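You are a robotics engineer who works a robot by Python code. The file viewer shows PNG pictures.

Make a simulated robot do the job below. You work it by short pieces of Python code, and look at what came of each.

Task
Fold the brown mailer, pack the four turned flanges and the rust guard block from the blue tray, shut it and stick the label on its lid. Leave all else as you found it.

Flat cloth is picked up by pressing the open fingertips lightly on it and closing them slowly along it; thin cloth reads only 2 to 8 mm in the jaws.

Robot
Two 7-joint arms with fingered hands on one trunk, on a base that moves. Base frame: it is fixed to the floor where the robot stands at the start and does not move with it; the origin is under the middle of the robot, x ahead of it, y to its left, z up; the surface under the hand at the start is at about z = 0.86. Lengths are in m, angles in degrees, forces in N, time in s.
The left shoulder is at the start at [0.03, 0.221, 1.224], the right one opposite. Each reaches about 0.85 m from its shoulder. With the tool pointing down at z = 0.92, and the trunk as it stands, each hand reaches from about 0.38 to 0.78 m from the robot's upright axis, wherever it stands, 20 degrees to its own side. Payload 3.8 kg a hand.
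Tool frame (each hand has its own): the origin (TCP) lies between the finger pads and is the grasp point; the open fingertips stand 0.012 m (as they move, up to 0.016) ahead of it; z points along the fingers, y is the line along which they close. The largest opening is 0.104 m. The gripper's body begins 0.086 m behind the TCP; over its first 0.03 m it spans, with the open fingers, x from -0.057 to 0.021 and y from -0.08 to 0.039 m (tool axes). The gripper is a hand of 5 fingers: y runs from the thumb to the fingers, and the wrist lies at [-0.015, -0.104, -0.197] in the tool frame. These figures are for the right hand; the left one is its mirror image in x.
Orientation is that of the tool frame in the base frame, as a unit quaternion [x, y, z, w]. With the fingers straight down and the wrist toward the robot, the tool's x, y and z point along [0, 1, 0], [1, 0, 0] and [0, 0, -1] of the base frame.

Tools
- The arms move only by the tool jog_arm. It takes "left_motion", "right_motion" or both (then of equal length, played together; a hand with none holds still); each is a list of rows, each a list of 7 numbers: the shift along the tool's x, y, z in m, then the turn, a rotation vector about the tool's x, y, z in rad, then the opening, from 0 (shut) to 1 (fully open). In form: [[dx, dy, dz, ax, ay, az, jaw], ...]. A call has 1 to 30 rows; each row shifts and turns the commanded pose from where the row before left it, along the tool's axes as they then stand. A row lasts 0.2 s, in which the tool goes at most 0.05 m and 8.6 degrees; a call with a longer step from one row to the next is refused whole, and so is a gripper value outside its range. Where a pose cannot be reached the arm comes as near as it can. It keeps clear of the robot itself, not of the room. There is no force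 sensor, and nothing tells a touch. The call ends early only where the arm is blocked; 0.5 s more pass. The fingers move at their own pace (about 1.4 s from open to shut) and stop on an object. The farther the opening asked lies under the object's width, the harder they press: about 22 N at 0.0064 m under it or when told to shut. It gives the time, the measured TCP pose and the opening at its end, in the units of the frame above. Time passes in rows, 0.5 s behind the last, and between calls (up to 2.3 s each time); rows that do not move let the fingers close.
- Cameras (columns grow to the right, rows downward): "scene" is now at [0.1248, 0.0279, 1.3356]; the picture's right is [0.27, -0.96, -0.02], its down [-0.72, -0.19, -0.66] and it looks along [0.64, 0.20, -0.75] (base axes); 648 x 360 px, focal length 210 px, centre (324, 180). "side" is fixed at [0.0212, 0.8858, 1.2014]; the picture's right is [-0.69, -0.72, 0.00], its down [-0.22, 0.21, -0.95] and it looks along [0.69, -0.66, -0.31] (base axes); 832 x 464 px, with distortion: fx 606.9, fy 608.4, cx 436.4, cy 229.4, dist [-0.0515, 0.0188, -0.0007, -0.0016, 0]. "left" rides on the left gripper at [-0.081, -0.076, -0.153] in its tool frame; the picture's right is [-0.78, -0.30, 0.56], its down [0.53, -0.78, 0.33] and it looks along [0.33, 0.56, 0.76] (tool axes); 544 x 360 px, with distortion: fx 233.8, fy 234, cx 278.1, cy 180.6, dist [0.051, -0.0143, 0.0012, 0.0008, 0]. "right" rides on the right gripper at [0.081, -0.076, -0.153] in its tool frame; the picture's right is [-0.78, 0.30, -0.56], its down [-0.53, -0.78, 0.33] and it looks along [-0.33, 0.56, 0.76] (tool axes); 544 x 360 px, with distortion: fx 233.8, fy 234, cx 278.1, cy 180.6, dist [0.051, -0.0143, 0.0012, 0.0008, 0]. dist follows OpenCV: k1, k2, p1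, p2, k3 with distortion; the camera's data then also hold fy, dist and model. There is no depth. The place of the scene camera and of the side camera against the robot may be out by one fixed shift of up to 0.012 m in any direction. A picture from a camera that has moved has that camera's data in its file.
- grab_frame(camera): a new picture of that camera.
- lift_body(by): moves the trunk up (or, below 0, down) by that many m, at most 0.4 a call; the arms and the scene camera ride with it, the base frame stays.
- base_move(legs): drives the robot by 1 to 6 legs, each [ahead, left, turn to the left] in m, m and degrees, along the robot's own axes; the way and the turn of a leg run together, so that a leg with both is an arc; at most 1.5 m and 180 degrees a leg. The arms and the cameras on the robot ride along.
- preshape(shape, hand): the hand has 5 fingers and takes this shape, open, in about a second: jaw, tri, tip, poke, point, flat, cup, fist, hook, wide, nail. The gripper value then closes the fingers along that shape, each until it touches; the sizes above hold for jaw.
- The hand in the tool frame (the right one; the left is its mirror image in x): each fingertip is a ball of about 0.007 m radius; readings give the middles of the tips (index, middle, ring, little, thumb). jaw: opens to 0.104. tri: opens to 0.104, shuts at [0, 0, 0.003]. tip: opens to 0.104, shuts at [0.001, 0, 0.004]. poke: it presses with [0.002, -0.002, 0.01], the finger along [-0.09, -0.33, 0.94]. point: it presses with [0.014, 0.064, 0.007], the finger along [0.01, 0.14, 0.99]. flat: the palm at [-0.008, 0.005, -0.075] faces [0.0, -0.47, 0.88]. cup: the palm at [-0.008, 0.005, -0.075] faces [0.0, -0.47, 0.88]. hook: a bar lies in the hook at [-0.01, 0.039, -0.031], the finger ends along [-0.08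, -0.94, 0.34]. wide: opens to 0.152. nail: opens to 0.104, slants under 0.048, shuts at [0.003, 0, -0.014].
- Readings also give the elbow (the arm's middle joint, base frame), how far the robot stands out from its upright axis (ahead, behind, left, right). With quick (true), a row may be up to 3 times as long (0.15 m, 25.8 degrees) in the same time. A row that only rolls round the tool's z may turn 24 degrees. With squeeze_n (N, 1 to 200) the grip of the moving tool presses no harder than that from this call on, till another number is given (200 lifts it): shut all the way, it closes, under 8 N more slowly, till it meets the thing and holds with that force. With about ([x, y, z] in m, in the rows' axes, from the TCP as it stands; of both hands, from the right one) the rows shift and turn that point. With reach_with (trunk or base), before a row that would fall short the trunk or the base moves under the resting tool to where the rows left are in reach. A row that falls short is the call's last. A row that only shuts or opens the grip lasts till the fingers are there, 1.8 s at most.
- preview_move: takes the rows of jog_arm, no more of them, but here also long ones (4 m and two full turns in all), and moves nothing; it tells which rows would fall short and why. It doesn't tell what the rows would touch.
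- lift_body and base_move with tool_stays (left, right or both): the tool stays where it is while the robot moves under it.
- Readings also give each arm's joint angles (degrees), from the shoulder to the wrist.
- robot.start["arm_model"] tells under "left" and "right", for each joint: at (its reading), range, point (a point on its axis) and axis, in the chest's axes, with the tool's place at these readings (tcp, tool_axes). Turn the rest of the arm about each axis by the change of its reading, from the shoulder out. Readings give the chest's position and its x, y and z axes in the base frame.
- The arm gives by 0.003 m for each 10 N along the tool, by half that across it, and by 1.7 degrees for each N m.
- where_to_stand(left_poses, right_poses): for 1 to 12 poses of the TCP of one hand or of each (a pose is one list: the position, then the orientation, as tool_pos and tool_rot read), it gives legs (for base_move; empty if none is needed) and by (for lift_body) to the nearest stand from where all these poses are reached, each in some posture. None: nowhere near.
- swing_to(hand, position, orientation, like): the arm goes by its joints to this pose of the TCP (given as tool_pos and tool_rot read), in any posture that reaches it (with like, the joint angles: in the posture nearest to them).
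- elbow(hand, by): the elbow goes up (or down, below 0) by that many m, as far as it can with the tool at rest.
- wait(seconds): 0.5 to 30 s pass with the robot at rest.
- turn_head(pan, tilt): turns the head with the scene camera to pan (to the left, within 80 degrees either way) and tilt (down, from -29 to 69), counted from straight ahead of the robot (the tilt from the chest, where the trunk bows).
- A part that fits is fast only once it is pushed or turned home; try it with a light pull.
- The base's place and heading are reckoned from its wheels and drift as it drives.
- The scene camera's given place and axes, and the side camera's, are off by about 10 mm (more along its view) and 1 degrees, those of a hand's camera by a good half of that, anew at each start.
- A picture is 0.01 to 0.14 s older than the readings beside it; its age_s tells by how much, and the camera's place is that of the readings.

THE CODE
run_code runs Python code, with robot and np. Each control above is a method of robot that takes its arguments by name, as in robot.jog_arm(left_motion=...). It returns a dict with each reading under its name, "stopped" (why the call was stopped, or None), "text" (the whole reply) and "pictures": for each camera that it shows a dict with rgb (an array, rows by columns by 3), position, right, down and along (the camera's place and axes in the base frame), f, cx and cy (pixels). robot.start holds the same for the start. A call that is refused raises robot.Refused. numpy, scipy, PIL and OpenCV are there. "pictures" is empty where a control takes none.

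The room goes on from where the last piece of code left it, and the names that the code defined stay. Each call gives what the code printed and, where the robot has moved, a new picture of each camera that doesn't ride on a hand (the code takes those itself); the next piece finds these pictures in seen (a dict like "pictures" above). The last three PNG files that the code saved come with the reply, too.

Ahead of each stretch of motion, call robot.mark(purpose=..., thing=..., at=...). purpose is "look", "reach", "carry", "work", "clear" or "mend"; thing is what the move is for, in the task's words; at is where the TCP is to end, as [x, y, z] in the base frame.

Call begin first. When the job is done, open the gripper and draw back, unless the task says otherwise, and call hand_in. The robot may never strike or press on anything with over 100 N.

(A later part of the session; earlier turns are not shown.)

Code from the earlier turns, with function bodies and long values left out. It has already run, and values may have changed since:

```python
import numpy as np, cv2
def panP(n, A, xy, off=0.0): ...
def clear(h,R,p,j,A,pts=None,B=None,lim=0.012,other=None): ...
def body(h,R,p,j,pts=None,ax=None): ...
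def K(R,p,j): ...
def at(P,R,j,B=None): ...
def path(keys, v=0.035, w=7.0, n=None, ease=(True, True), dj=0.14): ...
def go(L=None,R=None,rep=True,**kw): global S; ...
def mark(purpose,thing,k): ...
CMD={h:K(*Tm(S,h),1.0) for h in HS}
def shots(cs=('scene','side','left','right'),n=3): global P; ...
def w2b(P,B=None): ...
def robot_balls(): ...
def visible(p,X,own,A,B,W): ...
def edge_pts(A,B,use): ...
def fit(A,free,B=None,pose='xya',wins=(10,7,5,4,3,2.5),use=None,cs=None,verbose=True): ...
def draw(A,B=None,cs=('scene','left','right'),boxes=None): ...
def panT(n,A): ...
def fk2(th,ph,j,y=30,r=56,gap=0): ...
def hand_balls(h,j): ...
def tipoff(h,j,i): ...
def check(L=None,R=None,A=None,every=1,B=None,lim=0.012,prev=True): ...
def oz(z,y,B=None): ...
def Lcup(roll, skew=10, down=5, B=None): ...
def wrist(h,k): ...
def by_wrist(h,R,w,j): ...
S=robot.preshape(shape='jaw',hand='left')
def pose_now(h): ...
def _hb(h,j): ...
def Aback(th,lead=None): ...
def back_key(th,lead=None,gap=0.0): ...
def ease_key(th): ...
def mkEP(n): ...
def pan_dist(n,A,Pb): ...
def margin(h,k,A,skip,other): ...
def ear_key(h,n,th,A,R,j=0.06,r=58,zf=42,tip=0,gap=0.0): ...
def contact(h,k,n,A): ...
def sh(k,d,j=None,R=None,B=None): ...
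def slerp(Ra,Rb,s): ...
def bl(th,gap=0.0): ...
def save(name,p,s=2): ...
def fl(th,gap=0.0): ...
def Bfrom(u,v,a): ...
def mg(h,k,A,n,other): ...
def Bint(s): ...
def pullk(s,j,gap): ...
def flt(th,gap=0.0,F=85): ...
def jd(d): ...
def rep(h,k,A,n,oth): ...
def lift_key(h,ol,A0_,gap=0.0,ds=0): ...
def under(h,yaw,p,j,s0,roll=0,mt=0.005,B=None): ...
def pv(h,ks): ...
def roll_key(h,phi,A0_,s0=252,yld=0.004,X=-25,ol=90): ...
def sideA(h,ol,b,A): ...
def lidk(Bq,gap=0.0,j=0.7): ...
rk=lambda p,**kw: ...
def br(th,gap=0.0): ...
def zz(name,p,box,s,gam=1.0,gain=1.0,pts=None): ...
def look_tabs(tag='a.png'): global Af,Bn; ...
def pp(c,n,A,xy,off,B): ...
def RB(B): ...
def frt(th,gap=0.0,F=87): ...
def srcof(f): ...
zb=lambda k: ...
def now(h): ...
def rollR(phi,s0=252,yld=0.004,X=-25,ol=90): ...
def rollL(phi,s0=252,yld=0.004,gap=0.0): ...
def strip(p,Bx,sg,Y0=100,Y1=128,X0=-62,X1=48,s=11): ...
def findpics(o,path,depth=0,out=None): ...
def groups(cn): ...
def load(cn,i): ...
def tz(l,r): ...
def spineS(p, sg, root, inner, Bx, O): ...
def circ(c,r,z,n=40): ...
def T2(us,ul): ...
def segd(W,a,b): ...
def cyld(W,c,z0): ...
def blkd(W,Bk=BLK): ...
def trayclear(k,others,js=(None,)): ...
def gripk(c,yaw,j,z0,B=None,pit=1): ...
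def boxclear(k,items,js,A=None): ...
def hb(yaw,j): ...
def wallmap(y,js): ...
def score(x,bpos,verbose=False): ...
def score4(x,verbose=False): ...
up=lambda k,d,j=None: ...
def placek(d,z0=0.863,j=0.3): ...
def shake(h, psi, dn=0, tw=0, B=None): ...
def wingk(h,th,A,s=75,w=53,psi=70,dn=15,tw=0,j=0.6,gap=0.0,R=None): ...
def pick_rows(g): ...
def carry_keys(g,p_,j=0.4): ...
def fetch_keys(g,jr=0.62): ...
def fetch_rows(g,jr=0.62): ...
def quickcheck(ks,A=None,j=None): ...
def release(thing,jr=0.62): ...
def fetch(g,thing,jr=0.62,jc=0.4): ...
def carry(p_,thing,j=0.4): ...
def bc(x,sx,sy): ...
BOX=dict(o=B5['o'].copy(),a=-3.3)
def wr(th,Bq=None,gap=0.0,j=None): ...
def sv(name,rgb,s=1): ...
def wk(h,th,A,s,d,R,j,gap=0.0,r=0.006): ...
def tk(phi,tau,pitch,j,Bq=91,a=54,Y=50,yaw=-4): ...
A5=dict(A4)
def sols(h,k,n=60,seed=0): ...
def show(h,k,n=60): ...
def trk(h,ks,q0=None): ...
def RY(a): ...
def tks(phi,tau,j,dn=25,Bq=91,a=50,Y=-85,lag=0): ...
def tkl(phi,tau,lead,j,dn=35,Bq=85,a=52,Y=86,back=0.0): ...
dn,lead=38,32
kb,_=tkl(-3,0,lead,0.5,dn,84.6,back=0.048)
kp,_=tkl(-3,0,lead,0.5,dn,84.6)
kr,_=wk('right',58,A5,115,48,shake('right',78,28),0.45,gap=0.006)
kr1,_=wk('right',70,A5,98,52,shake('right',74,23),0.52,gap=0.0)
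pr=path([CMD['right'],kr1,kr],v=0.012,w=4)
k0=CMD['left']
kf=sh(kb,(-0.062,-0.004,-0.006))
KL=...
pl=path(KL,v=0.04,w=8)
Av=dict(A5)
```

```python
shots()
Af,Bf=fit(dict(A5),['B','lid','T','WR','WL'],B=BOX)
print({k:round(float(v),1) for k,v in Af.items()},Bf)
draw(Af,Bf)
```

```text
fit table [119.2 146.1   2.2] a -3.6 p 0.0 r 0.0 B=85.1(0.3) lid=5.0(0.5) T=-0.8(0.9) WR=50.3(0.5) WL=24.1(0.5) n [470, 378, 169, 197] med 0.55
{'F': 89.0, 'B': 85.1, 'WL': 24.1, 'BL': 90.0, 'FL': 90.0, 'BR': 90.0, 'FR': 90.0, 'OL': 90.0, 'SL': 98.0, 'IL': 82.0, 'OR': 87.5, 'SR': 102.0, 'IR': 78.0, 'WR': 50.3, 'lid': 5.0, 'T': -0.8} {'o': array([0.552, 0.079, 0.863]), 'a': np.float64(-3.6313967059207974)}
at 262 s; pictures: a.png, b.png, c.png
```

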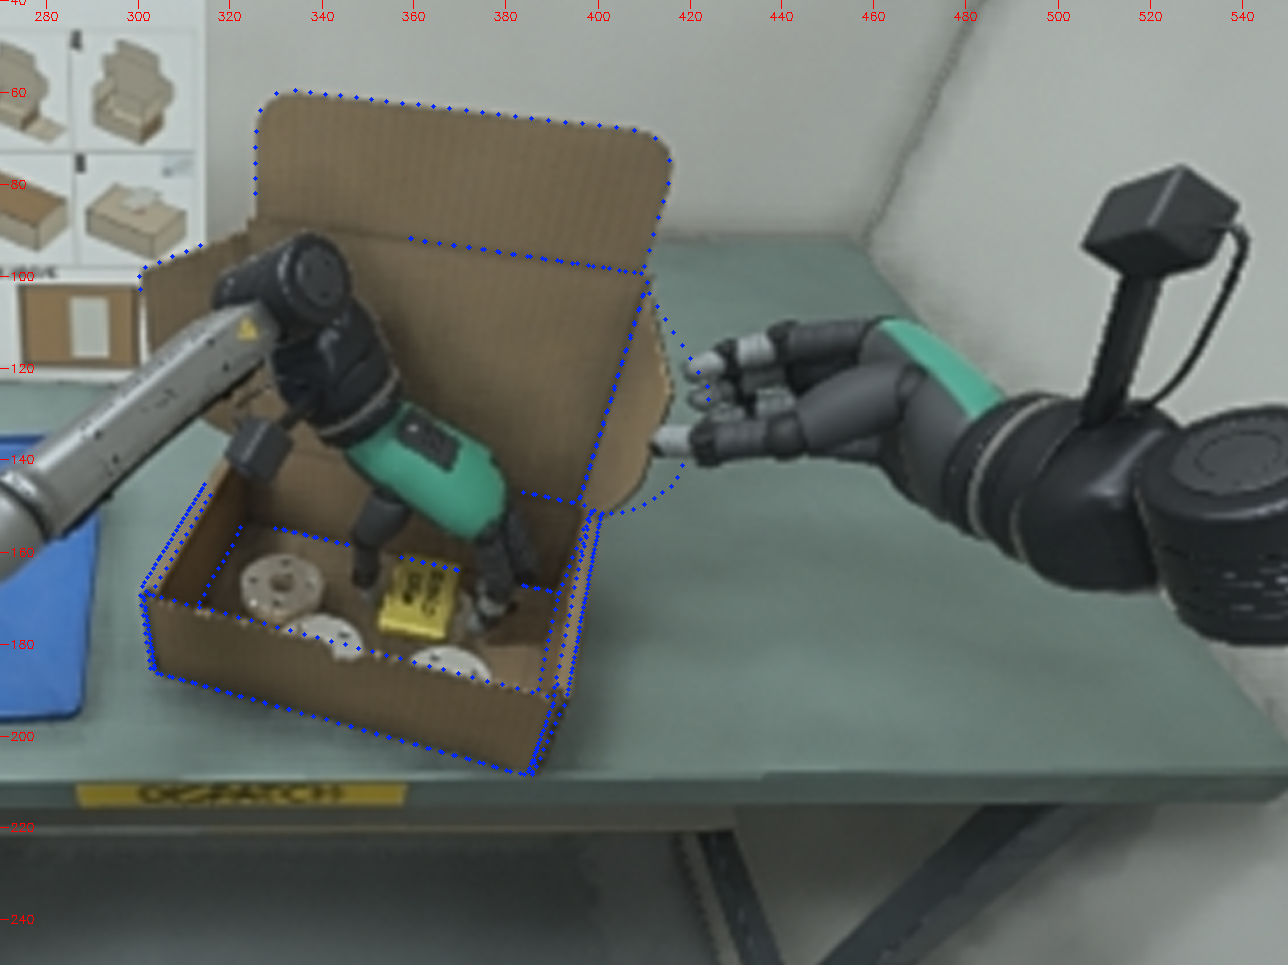

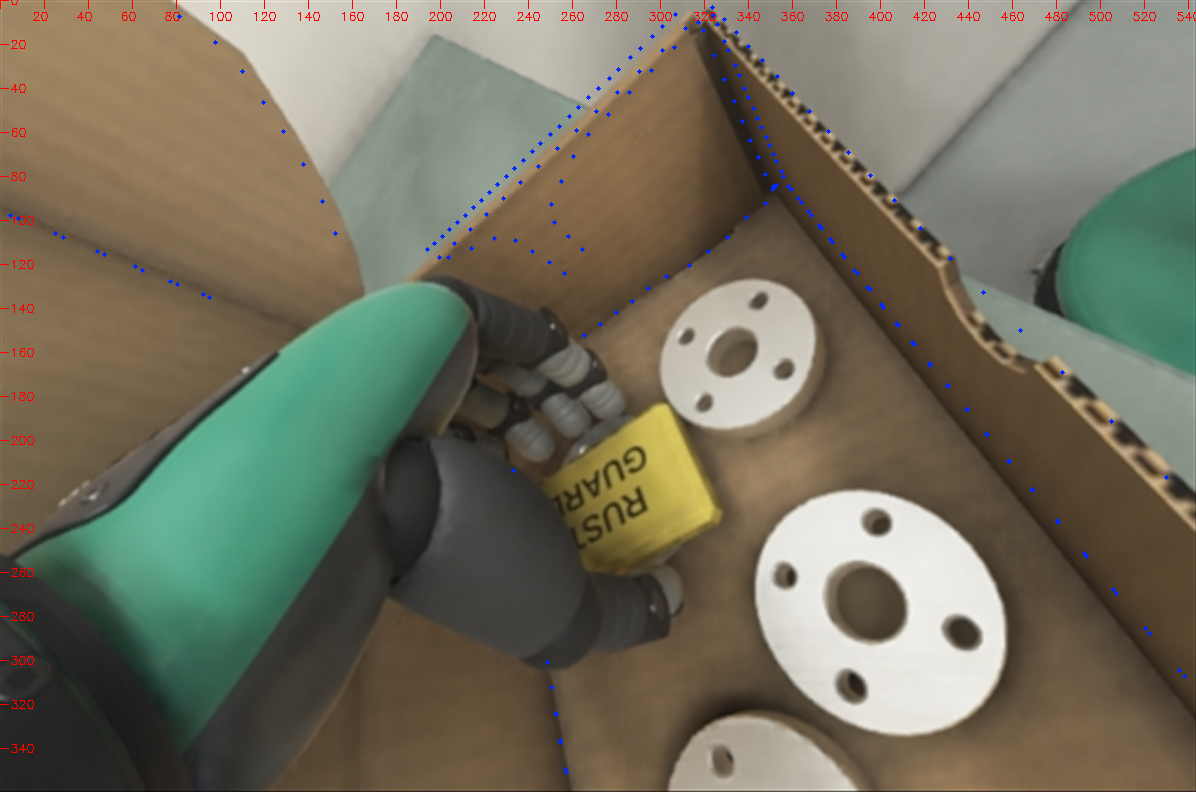

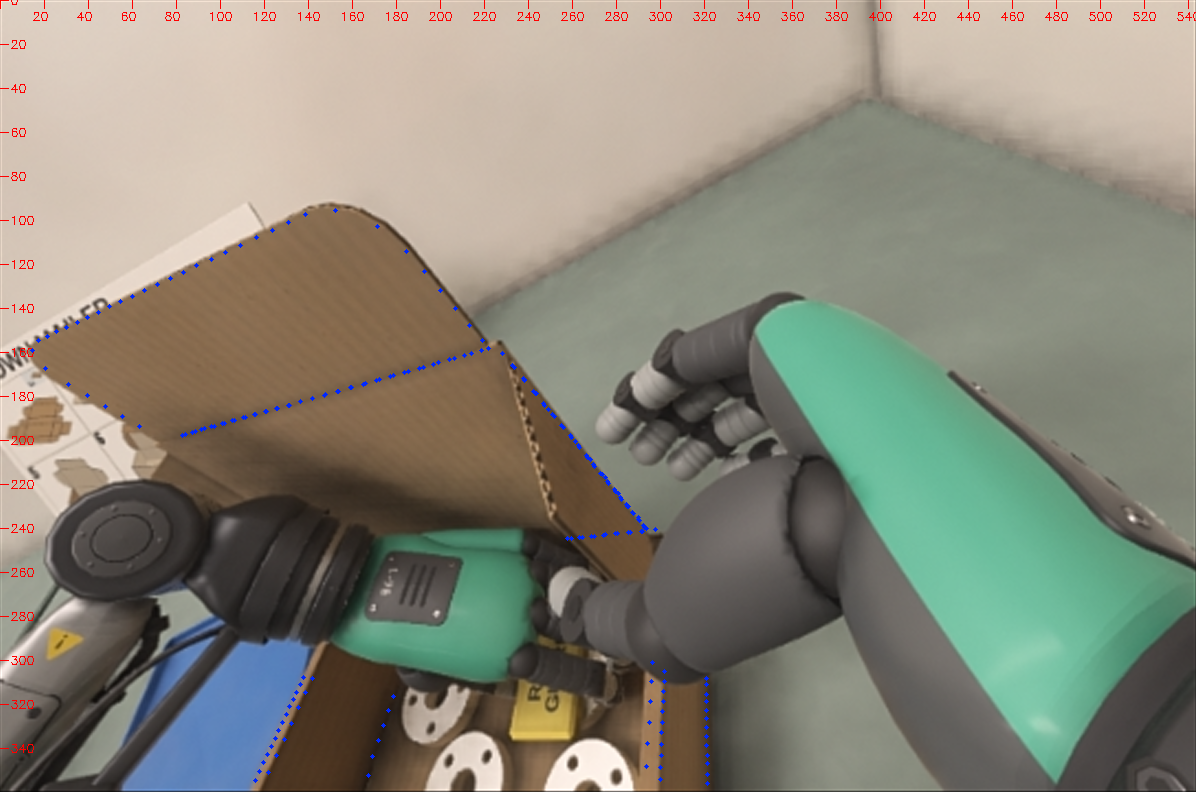

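```python
A=dict(Af); A['WR']=72
Af,Bf=fit(A,['B','lid','T','WR','WL'],B=BOX,wins=(5,4,3,2.5))
A5=dict(Af)
print(clear('right',*now('right'),A5,None,None,0.03))
dn,lead=38,32
kb,_=tkl(0,0,lead,0.5,dn,85,back=0.048); kp,_=tkl(2,0,lead,0.5,dn,85)
print((w2b(kb[1])*1000).round(0),(w2b(kp[1])*1000).round(0))
k0=CMD['left']
KL=[k0,sh(k0,(-0.006,0.002,0.05),0.52),at(np.array([-0.002,-0.002,0.150]),slerp(k0[0],kb[0],0.25),0.5),
    at(np.array([0.004,0.080,0.258]),slerp(k0[0],kb[0],0.7),0.5),sh(kb,(-0.036,0,-0.002)),sh(kb,(-0.008,-0.008,-0.007))]
pl=path(KL,v=0.04,w=8)
check(pl,None,A5,every=1,lim=0.015,prev=True)
```

```text
fit table [119.2 146.4   2.2] a -3.6 p 0.0 r 0.0 B=84.7(0.3) lid=6.2(0.5) T=-3.1(0.7) WR=69.1(0.5) WL=23.4(0.4) n [483, 377, 173, 179] med 0.48
WR/thumb_tip 8
[ 70. 127. 308.] [ 79.  89. 283.]
0 l [ 19. -33.  32.] j0.52 [  58.   13.  -39.   56. -107.   83.  112.]  B/little_tip 13, lid/wrist6 0, T/wrist 7, WL/wrist6 -0
1 l [ 16. -32.  58.] j0.52 [  59.   14.  -39.   60. -106.   86.  116.]  lid/wrist6 1, T/wrist6 1, WL/wrist6 2
2 l [ 11. -28.  86.] j0.52 [  60.   16.  -38.   65. -104.   87.  120.]  lid/wrist6 13, T/wrist6 6
3 l [  5. -21. 110.] j0.51 [  58.   19.  -35.   71. -101.   87.  126.]  
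4 l [ -0. -10. 133.] j0.50 [ 55.  23. -31.  76. -98.  84. 132.]  
5 l [ -2.   0. 154.] j0.50 [ 53.  25. -28.  80. -95.  82. 137.]  
6 l [ -2.  11. 173.] j0.50 [ 51.  27. -25.  83. -93.  81. 142.]  
7 l [ -2.  24. 192.] j0.50 [ 49.  29. -21.  85. -91.  79. 146.]  
8 l [ -1.  38. 210.] j0.50 [ 47.  31. -18.  87. -90.  76. 150.]  
9 l [  0.  52. 226.] j0.50 [ 45.  33. -15.  89. -89.  74. 155.]  
10 l [  2.  66. 242.] j0.50 [ 43.  34. -12.  91. -88.  71. 159.]  
11 l [  4.  78. 256.] j0.50 [ 41.  36.  -9.  93. -87.  68. 164.]  
12 l [  6.  91. 270.] j0.50 [ 38.  37.  -7.  95. -87.  64. 169.]  
13 l [ 11. 105. 285.] j0.50 [ 42.  56. -23.  98. -69.  43. 172.]  
14 l [ 19. 118. 298.] j0.50 [ 51.  66. -39.  99. -56.  29. 171.]  
15 l [ 29. 126. 305.] j0.50 [ 58.  69. -48.  99. -50.  24. 171.]  
16 l [ 46. 124. 304.] j0.50 [ 62.  66. -52.  95. -49.  24. 170.]  
17 l [ 62. 119. 301.] j0.50 [ 66.  63. -56.  91. -48.  24. 168.]  
every row is in reach
at 262 s; pictures: scene, side
```

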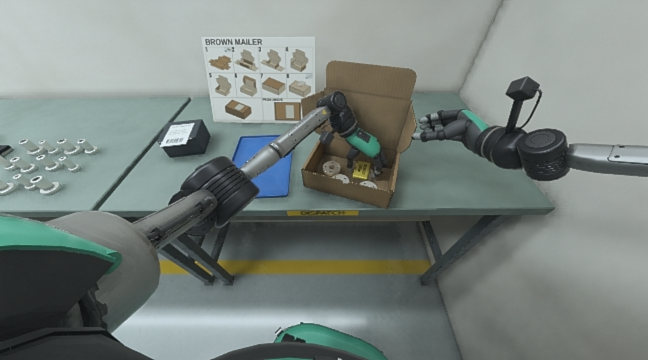

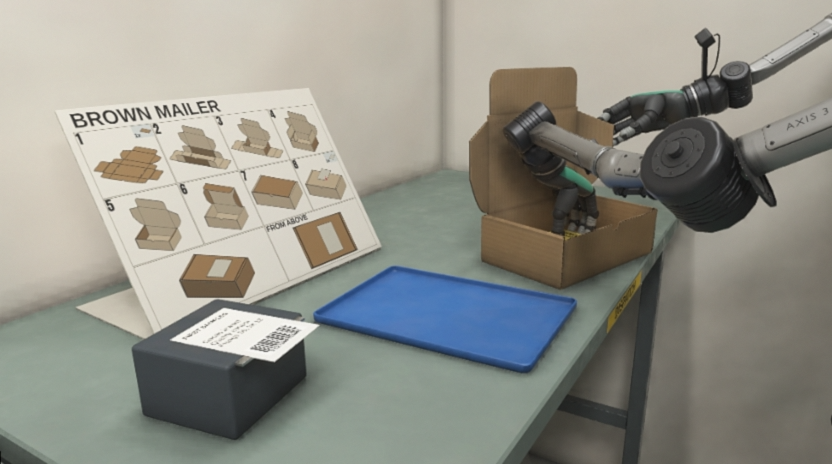

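```python
def gaps(h,k,A,names):
    W,lab=body(h,*k); Pb=w2b(W[:,:3]); out={}
    for n in names:
        d=pan_dist(n,A,Pb)-W[:,3]
        if n in('WL','WR'): d=np.where([l.startswith('index') for l in lab],1,d)
        i=d.argmin(); out[n]=(lab[i],round(d[i]*1000))
    return out
def stage(h,R,j,s=115,d0=52,d1=40,th0=23,ph=57):
    sd='L' if h=='left' else 'R'; res=[]
    for th,phi,d in ((th0,0,d0),(60,3,(d0+d1)/2+1),(93,3,d1+2),(93,30,d1),(93,ph,d1-1)):
        if th<th0: continue
        A=dict(A5); A['B']=88; A['lid']=phi+2; A['T']=50
        k,A=wk(h,th,A,s,d,R,j); g=gaps(h,k,A,['W'+sd,'S'+sd,'O'+sd,'T','lid','F']); n=min(g,key=lambda n:g[n][1]); w=min(['S'+sd,'O'+sd],key=lambda n:g[n][1])
        res.append('%s/%s %d|%s %d'%(n,g[n][0],g[n][1],g[w][0],g[w][1]))
    return res
for psi,dn,tw,j in ((80,28,0,0.45),(86,30,0,0.45),(80,28,-15,0.45),(86,30,-15,0.45),(86,32,-20,0.35),(86,35,-15,0.35),(90,35,-25,0.3),(80,35,-25,0.45),(86,40,-25,0.45)):
    print(psi,dn,tw,j,stage('left',shake('left',psi,dn,tw),j))
```

```text
80 28 0 0.45 ['WL/middle_tip 2|ring_tip 96', 'WL/middle_tip 6|ring_tip 84', 'WL/middle_tip 8|little_tip 76', 'WL/middle_tip 8|ring_tip 44', 'SL/ring_tip 5|ring_tip 5']
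86 30 0 0.45 ['WL/middle_tip 3|ring_tip 97', 'WL/middle_tip 6|ring_tip 85', 'WL/middle_tip 8|ring_tip 77', 'WL/middle_tip 9|ring_tip 45', 'SL/middle_tip 6|middle_tip 6']
80 28 -15 0.45 ['WL/middle_tip 6|thumb_tip 94', 'WL/middle_tip 8|ring_tip 85', 'WL/middle_tip 8|ring_tip 78', 'WL/middle_tip 8|ring_tip 45', 'SL/middle_tip 6|middle_tip 6']
86 30 -15 0.45 ['WL/middle_tip 7|thumb_tip 98', 'WL/middle_tip 9|ring_tip 86', 'WL/middle_tip 8|ring_tip 79', 'WL/middle_tip 8|ring_tip 46', 'SL/middle_tip 6|middle_tip 6']
86 32 -20 0.35 ['WL/middle_tip 8|thumb_tip 98', 'WL/middle_tip 10|ring_tip 88', 'WL/middle_tip 8|ring_tip 80', 'WL/middle_tip 9|ring_tip 48', 'OL/thumb_tip 2|thumb_tip 2']
86 35 -15 0.35 ['WL/middle_tip 7|ring_tip 101', 'WL/middle_tip 10|ring_tip 89', 'WL/middle_tip 9|ring_tip 81', 'WL/middle_tip 10|ring_tip 49', 'OL/thumb_tip 5|thumb_tip 5']
90 35 -25 0.3 ['WL/middle_tip 10|thumb_tip 100', 'WL/middle_tip 11|thumb_tip 89', 'WL/middle_tip 8|ring_tip 82', 'WL/middle_tip 9|ring_tip 50', 'SL/thumb_tip 4|thumb_tip 4']
80 35 -25 0.45 ['WL/middle_tip 9|thumb_tip 92', 'WL/middle_tip 11|thumb_tip 82', 'WL/middle_tip 9|thumb_tip 77', 'WL/middle_tip 10|thumb_tip 44', 'OL/thumb_tip 3|thumb_tip 3']
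86 40 -25 0.45 ['WL/middle_tip 10|thumb_tip 98', 'WL/middle_tip 12|thumb_tip 87', 'WL/middle_tip 10|thumb_tip 80', 'WL/middle_tip 10|thumb_tip 47', 'OL/thumb_tip 7|thumb_tip 7']
at 262 s; pictures: none, as the robot has not moved
```

```python
RWR=shake('right',86,29,-5); RWL=shake('left',86,30,-18)
kr,_=wk('right',69,A5,115,46,RWR,0.45,gap=0.014)
for phi in (0,5,10,15):
    A=dict(A5); A['lid']=phi+5; print(phi,clear('right',*kr,A,None,None,0.03),end='; ')
pr=path([CMD['right'],kr],n=5)
print(pv('right',pr))
mark('reach','tuck flap of the mailer lid',pl[-1])
go(pl,pr)
shots()
Af,Bf=fit(dict(A5),['B','lid','T','WR','WL'],B=BOX,wins=(6,4,3,2.5))
draw(Af,Bf)
```

```text
0 WR/index_tip 13; 5 WR/index_tip 17; 10 WR/thumb_tip 13; 15 lid/index_tip 30, WR/thumb_tip 7; every row is in reach
left box [ 63.  114.8 302.5] off cmd (box axes, mm) [ 0.7 -3.8  1.5] 0.3 deg w 0.0532 [46.5, -1.4, 25.1, 91.6, -126.3, 82.4, 172.4] elbow [-0.13  0.37  0.16]
right box [  19.3 -155.4  185. ] off cmd (box axes, mm) [-0.3 -1.7  2.9] 0.3 deg w 0.0453 [109.7, 55.7, -124.8, 106.5, 146.6, 5.1, 15.7] elbow [-0.35 -0.27  0.39]
t 266.4 stopped None chest [-0.0085, 0.0001, 1.221] [0.0024, -0.0018, -0.0]
fit table [118.6 146.6   2.2] a -3.1 p 0.0 r 0.0 B=87.0(0.2) lid=2.9(0.3) T=-4.0(0.6) WR=66.2(0.4) WL=22.0(0.4) n [663, 484, 218, 484] med 0.54
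at 266 s; pictures: scene, side, a.png, b.png, c.png
```

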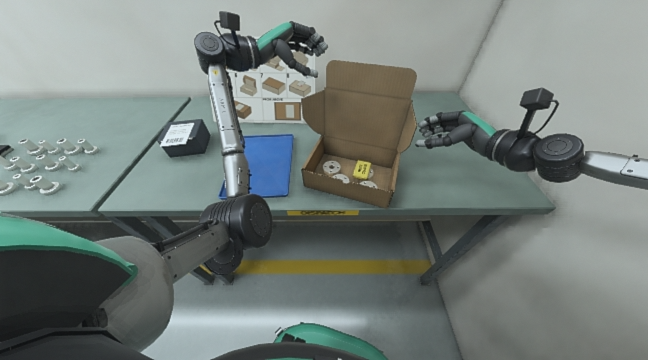

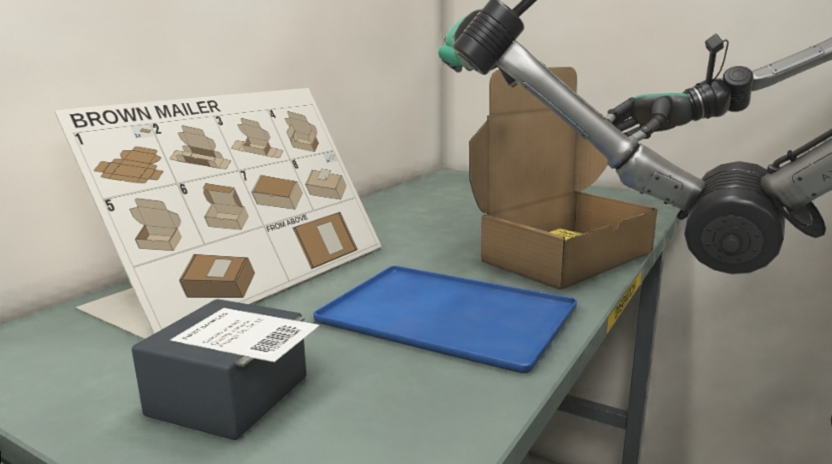

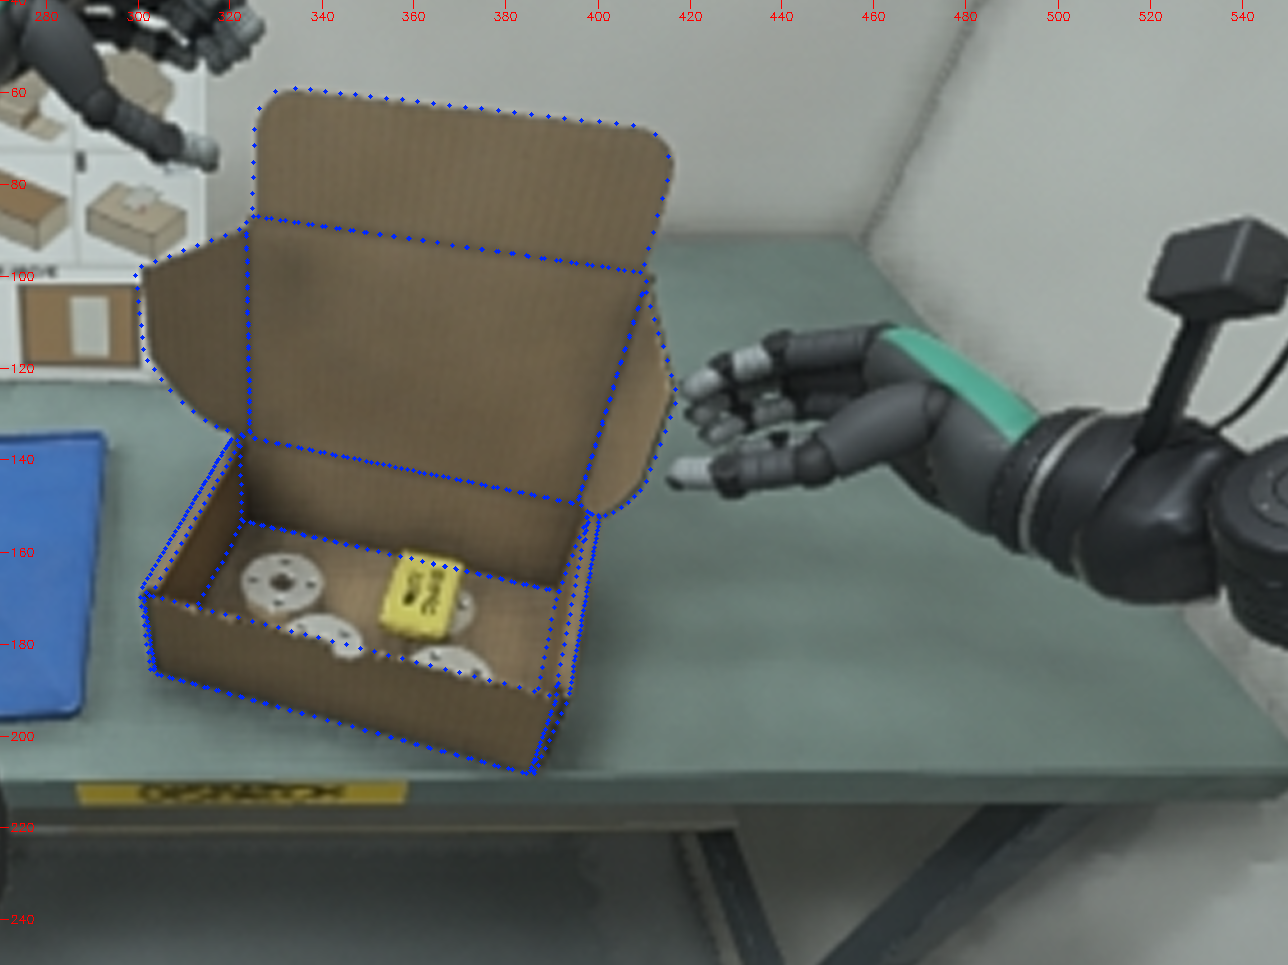

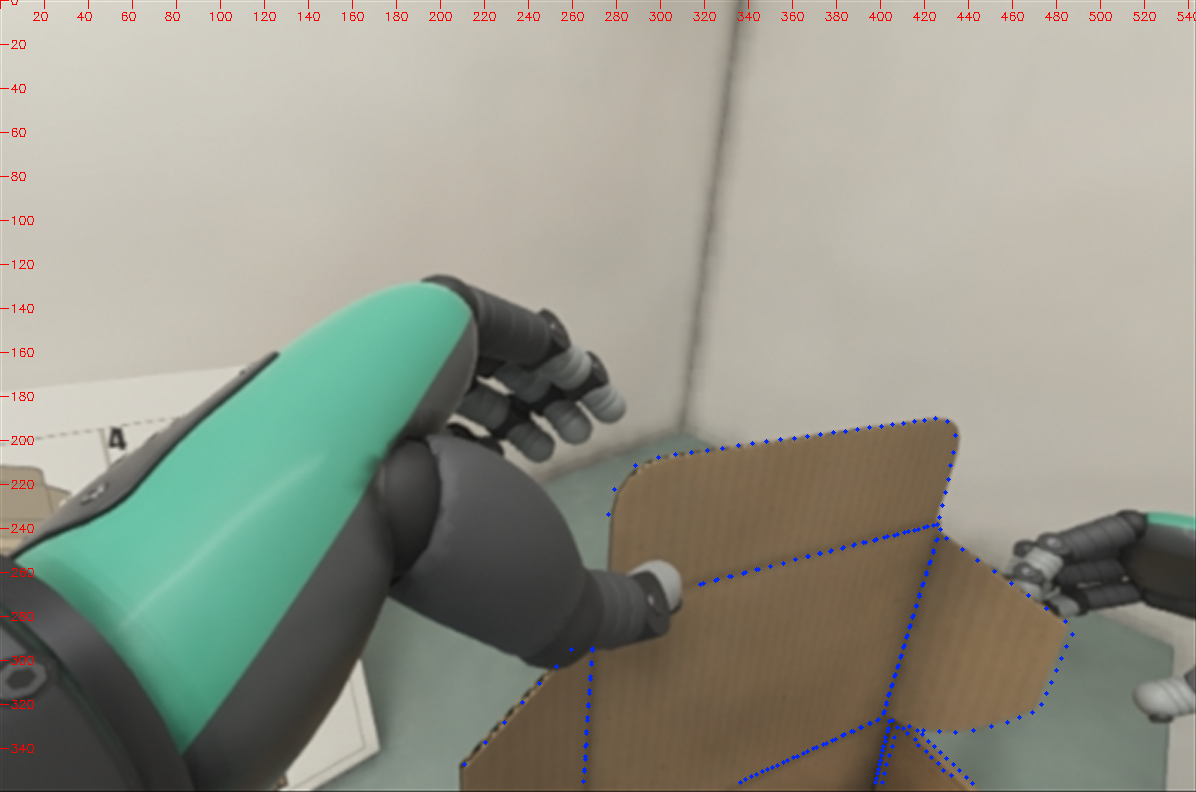

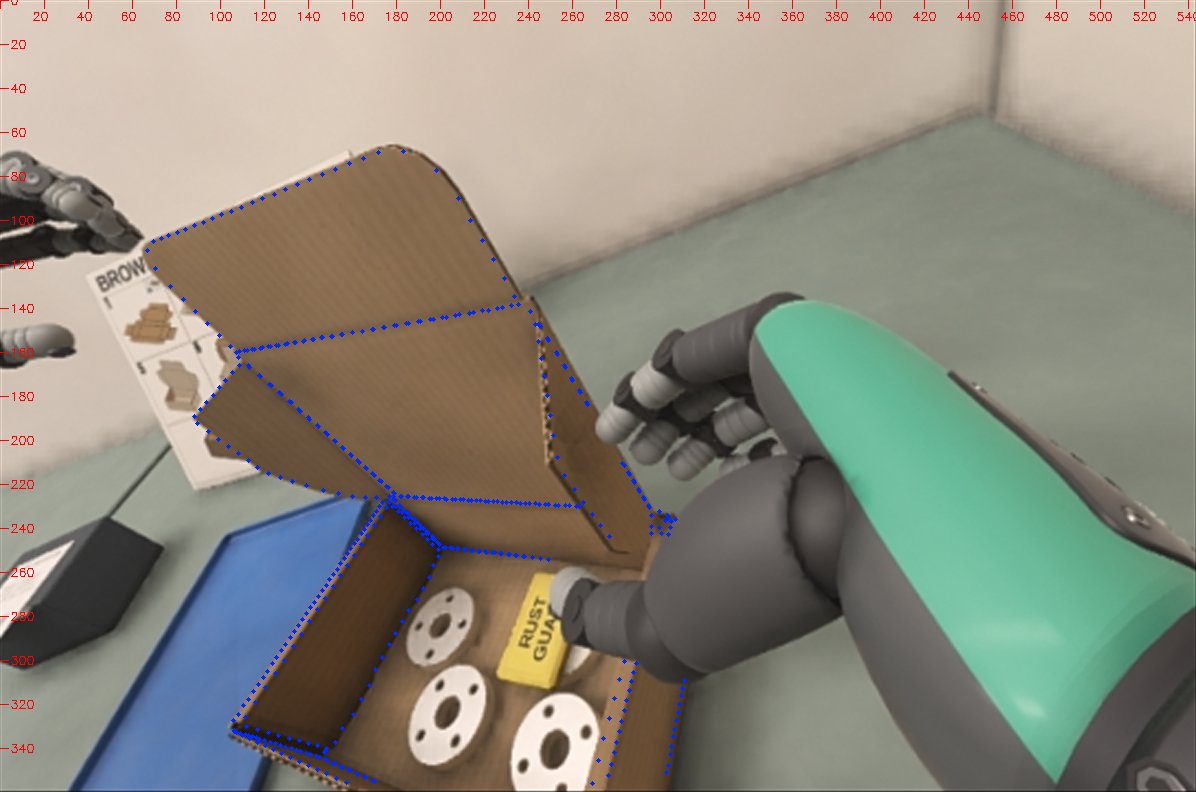

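```python
A5=dict(Af)
BL_=(0,0.003,-0.0015)
kp=sh(tkl(1,0,32,0.5,dn,86)[0],BL_); kc=sh(tkl(4,3,30,0.0,dn,86)[0],BL_)
k1=sh(CMD['left'],(0.015,-0.005,-0.003))
pl=path([CMD['left'],k1,kp],n=5)
check(pl,None,A5,lim=0.015,prev=False)
pl2=[K(slerp(kp[0],kc[0],t),kp[1]*(1-t)+kc[1]*t,0.5*(1-t)) for t in (0.25,0.5,0.75,1,1,1)]
print(pv('left',pl+pl2))
mark('reach','tuck flap of the mailer lid',kc)
go(pl+pl2,None,squeeze_n=30)
print(S['left_fingertips'])
shots()
A=dict(A5); A['lid']=8; A['T']=5
Af,Bf=fit(A,['B','lid','T'],B=BOX,wins=(10,6,4,3,2.5))
draw(Af,Bf,cs=('scene','left','right'))
```

```text
0 l [ 69. 118. 300.] j0.50 [  48.   -2.   26.   90. -127.   82.  171.]  
1 l [ 77. 114. 298.] j0.50 [  49.   -3.   26.   88. -128.   81.  170.]  
2 l [ 79. 106. 293.] j0.50 [  48.   -4.   26.   88. -129.   81.  169.]  
3 l [ 81.  97. 286.] j0.50 [  47.   -6.   26.   89. -130.   80.  168.]  T/index_tip 12
4 l [ 81.  92. 282.] j0.50 [  46.   -7.   25.   90. -131.   79.  167.]  T/index_tip 11
every row is in reach
left box [ 68.7  89.7 282.3] off cmd (box axes, mm) [ 1.4 -2.   1.4] 0.3 deg w 0.0119 [40.3, -1.4, 19.8, 94.1, -123.2, 73.1, 168.5] elbow [-0.15  0.37  0.14]
right box [  19.2 -155.3  184.7] off cmd (box axes, mm) [-0.4 -1.6  2.6] 0.3 deg w 0.0453 [109.4, 55.7, -124.6, 106.5, 146.5, 5.1, 15.7] elbow [-0.35 -0.27  0.39]
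t 269.1 stopped None chest [-0.0086, 0.0001, 1.2215] [0.0024, -0.0018, -0.0]
[[-0.0062, 0.0124, 0.0038], [0.0109, 0.0118, 0.004], [0.0288, 0.0045, 0.001], [0.044, 0.008, -0.0121], [-0.0008, -0.0141, 0.0028]]
fit table [118.6 146.6   2.2] a -3.3 p 0.0 r 0.0 B=89.1(0.2) lid=4.1(0.2) T=-0.8(0.5) n [645, 475, 164, 445] med 0.54
at 269 s; pictures: scene, side, a.png, b.png, c.png
```

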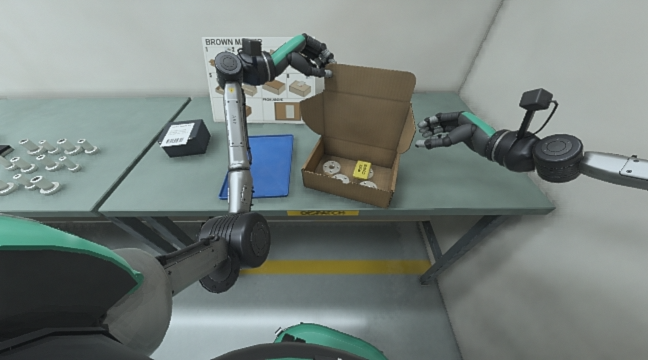

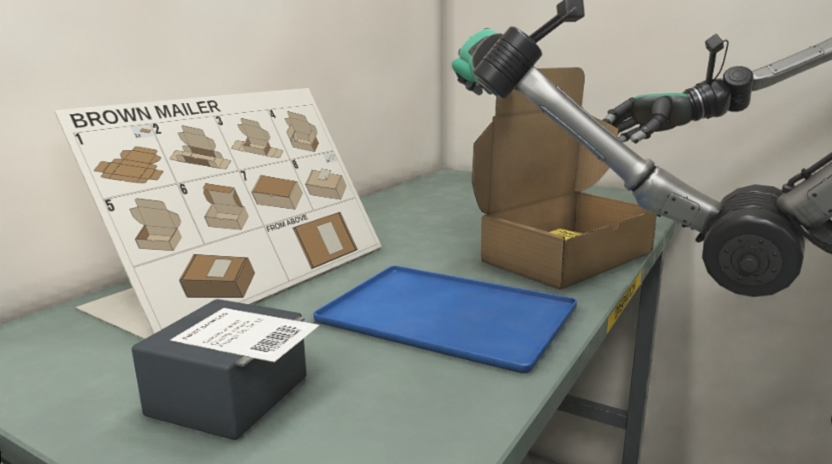

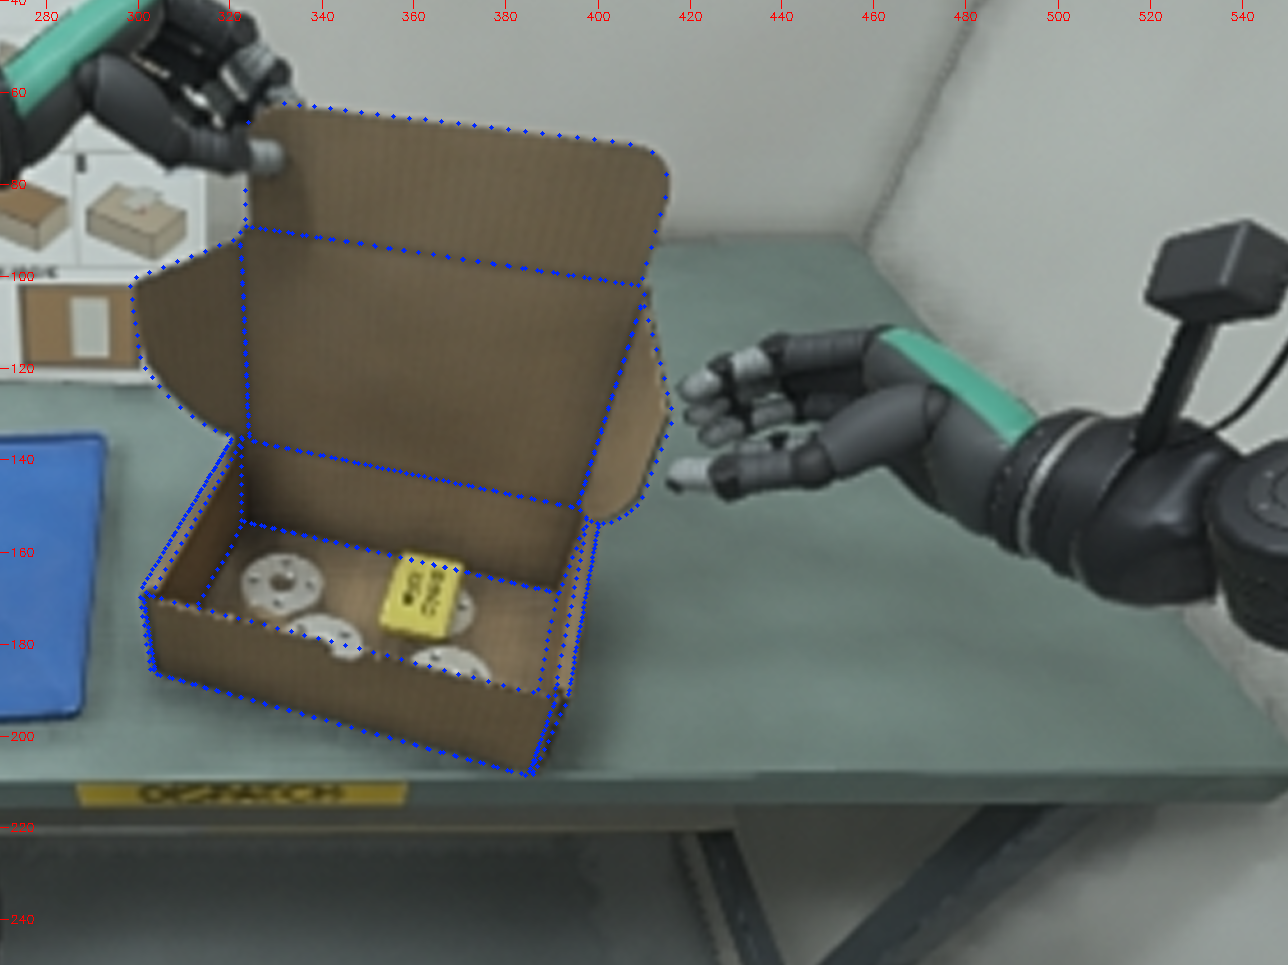

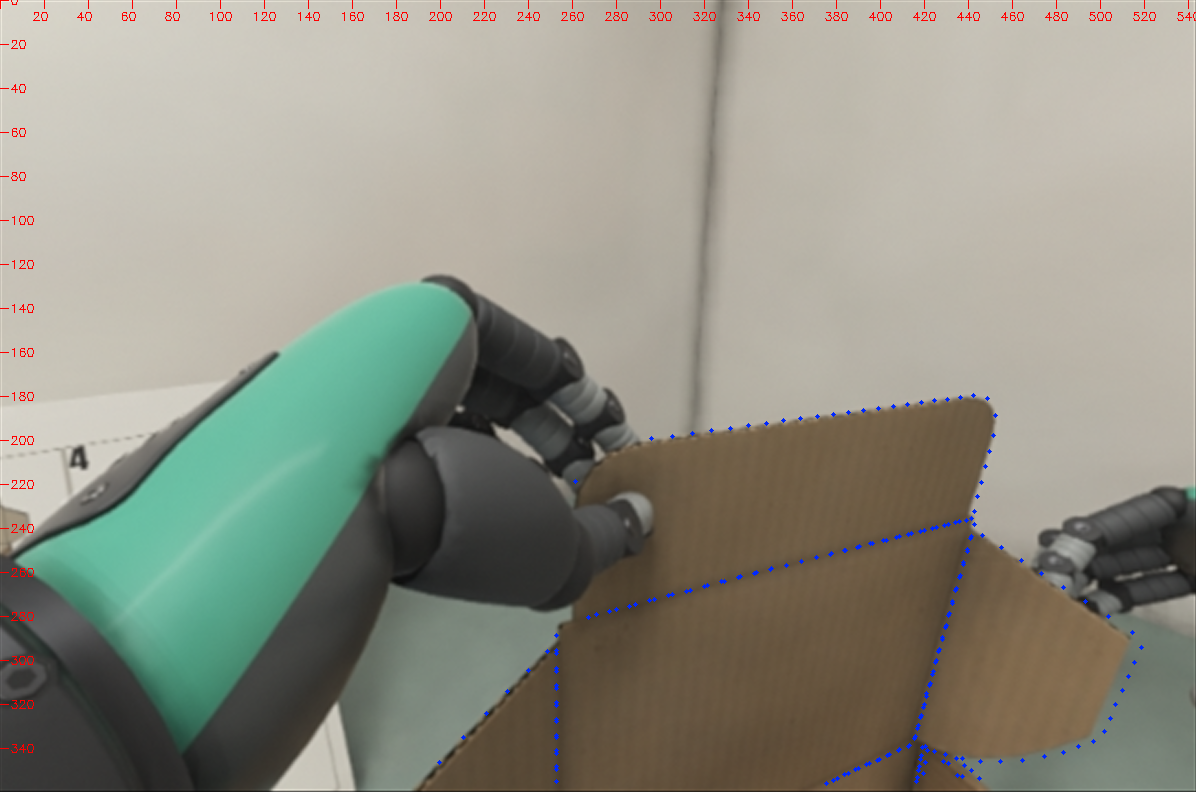

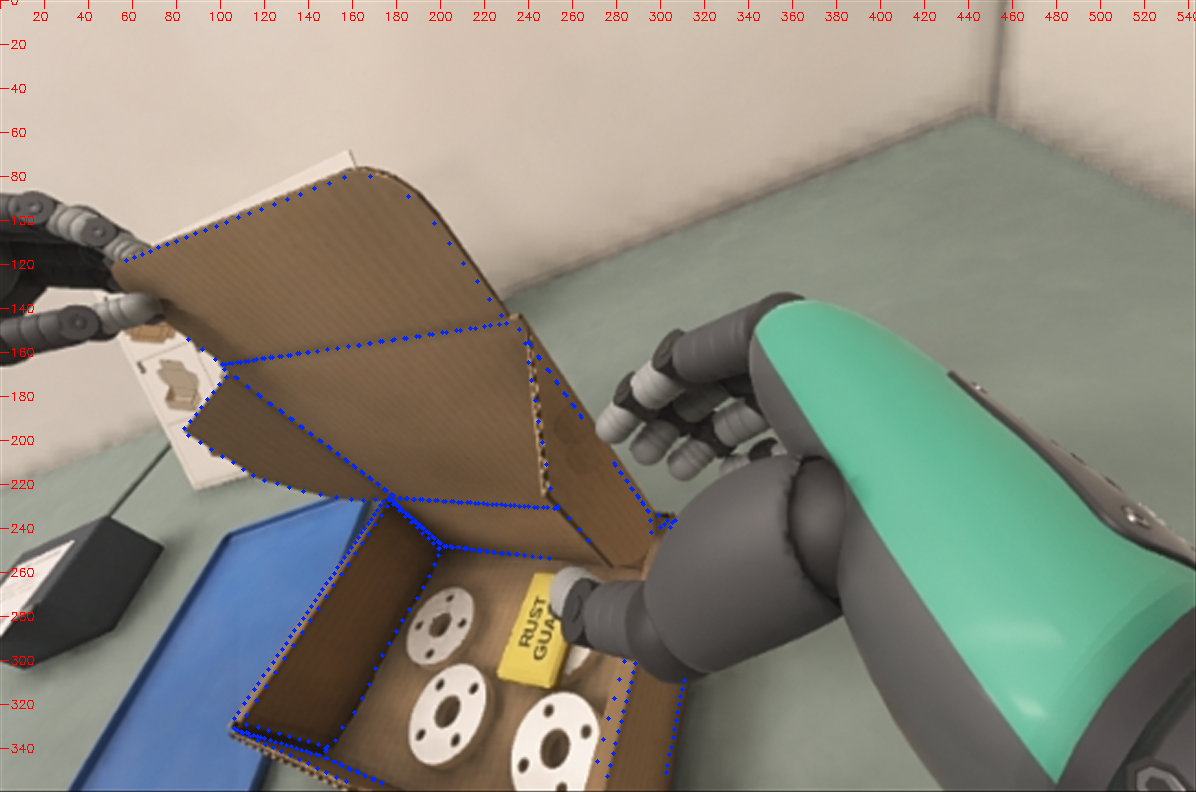

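```python
FK=[(8,6,30),(10.5,18,27),(10.5,38,20)]
ks=[CMD['left']]+[sh(tkl(p,t,l,0.0,dn,87)[0],BL_) for p,t,l in FK]
pl=path(ks,v=0.014,w=6)
print(len(pl),pv('left',pl))
mark('work','tuck flap of the mailer lid',pl[-1])
go(pl,None)
print(S['left_fingertips'])
shots()
A=dict(A5); A['lid']=13; A['T']=36
Af,Bf=fit(A,['B','lid','T'],B=BOX,wins=(10,6,4,3,2.5))
draw(Af,Bf,cs=('scene','left','right'))
```

```text
7 every row is in reach
left box [ 11.9  91.  266. ] off cmd (box axes, mm) [-2.9 -0.7  4.7] 0.4 deg w 0.0021 [20.6, 5.3, 15.0, 100.3, -80.9, 54.1, 126.5] elbow [-0.23  0.43  0.09]
right box [  20.5 -154.2  184.6] off cmd (box axes, mm) [ 0.9 -0.5  2.5] 0.3 deg w 0.0453 [109.5, 55.7, -124.7, 106.5, 146.5, 5.1, 15.7] elbow [-0.35 -0.27  0.39]
t 271.4 stopped None chest [-0.0103, -0.0001, 1.2208] [0.0024, -0.0018, -0.0]
[[-0.0069, 0.0136, 0.0034], [0.0111, 0.0034, 0.0042], [0.0282, 0.0035, 0.0008], [0.0418, 0.0051, -0.0134], [-0.0027, -0.0036, 0.001]]
fit table [118.8 146.8   2.2] a -3.2 p 0.0 r 0.0 B=89.9(0.2) lid=15.0(0.3) T=14.2(0.3) n [618, 312, 116, 440] med 0.53
at 271 s; pictures: scene, side, a.png, b.png, c.png
```

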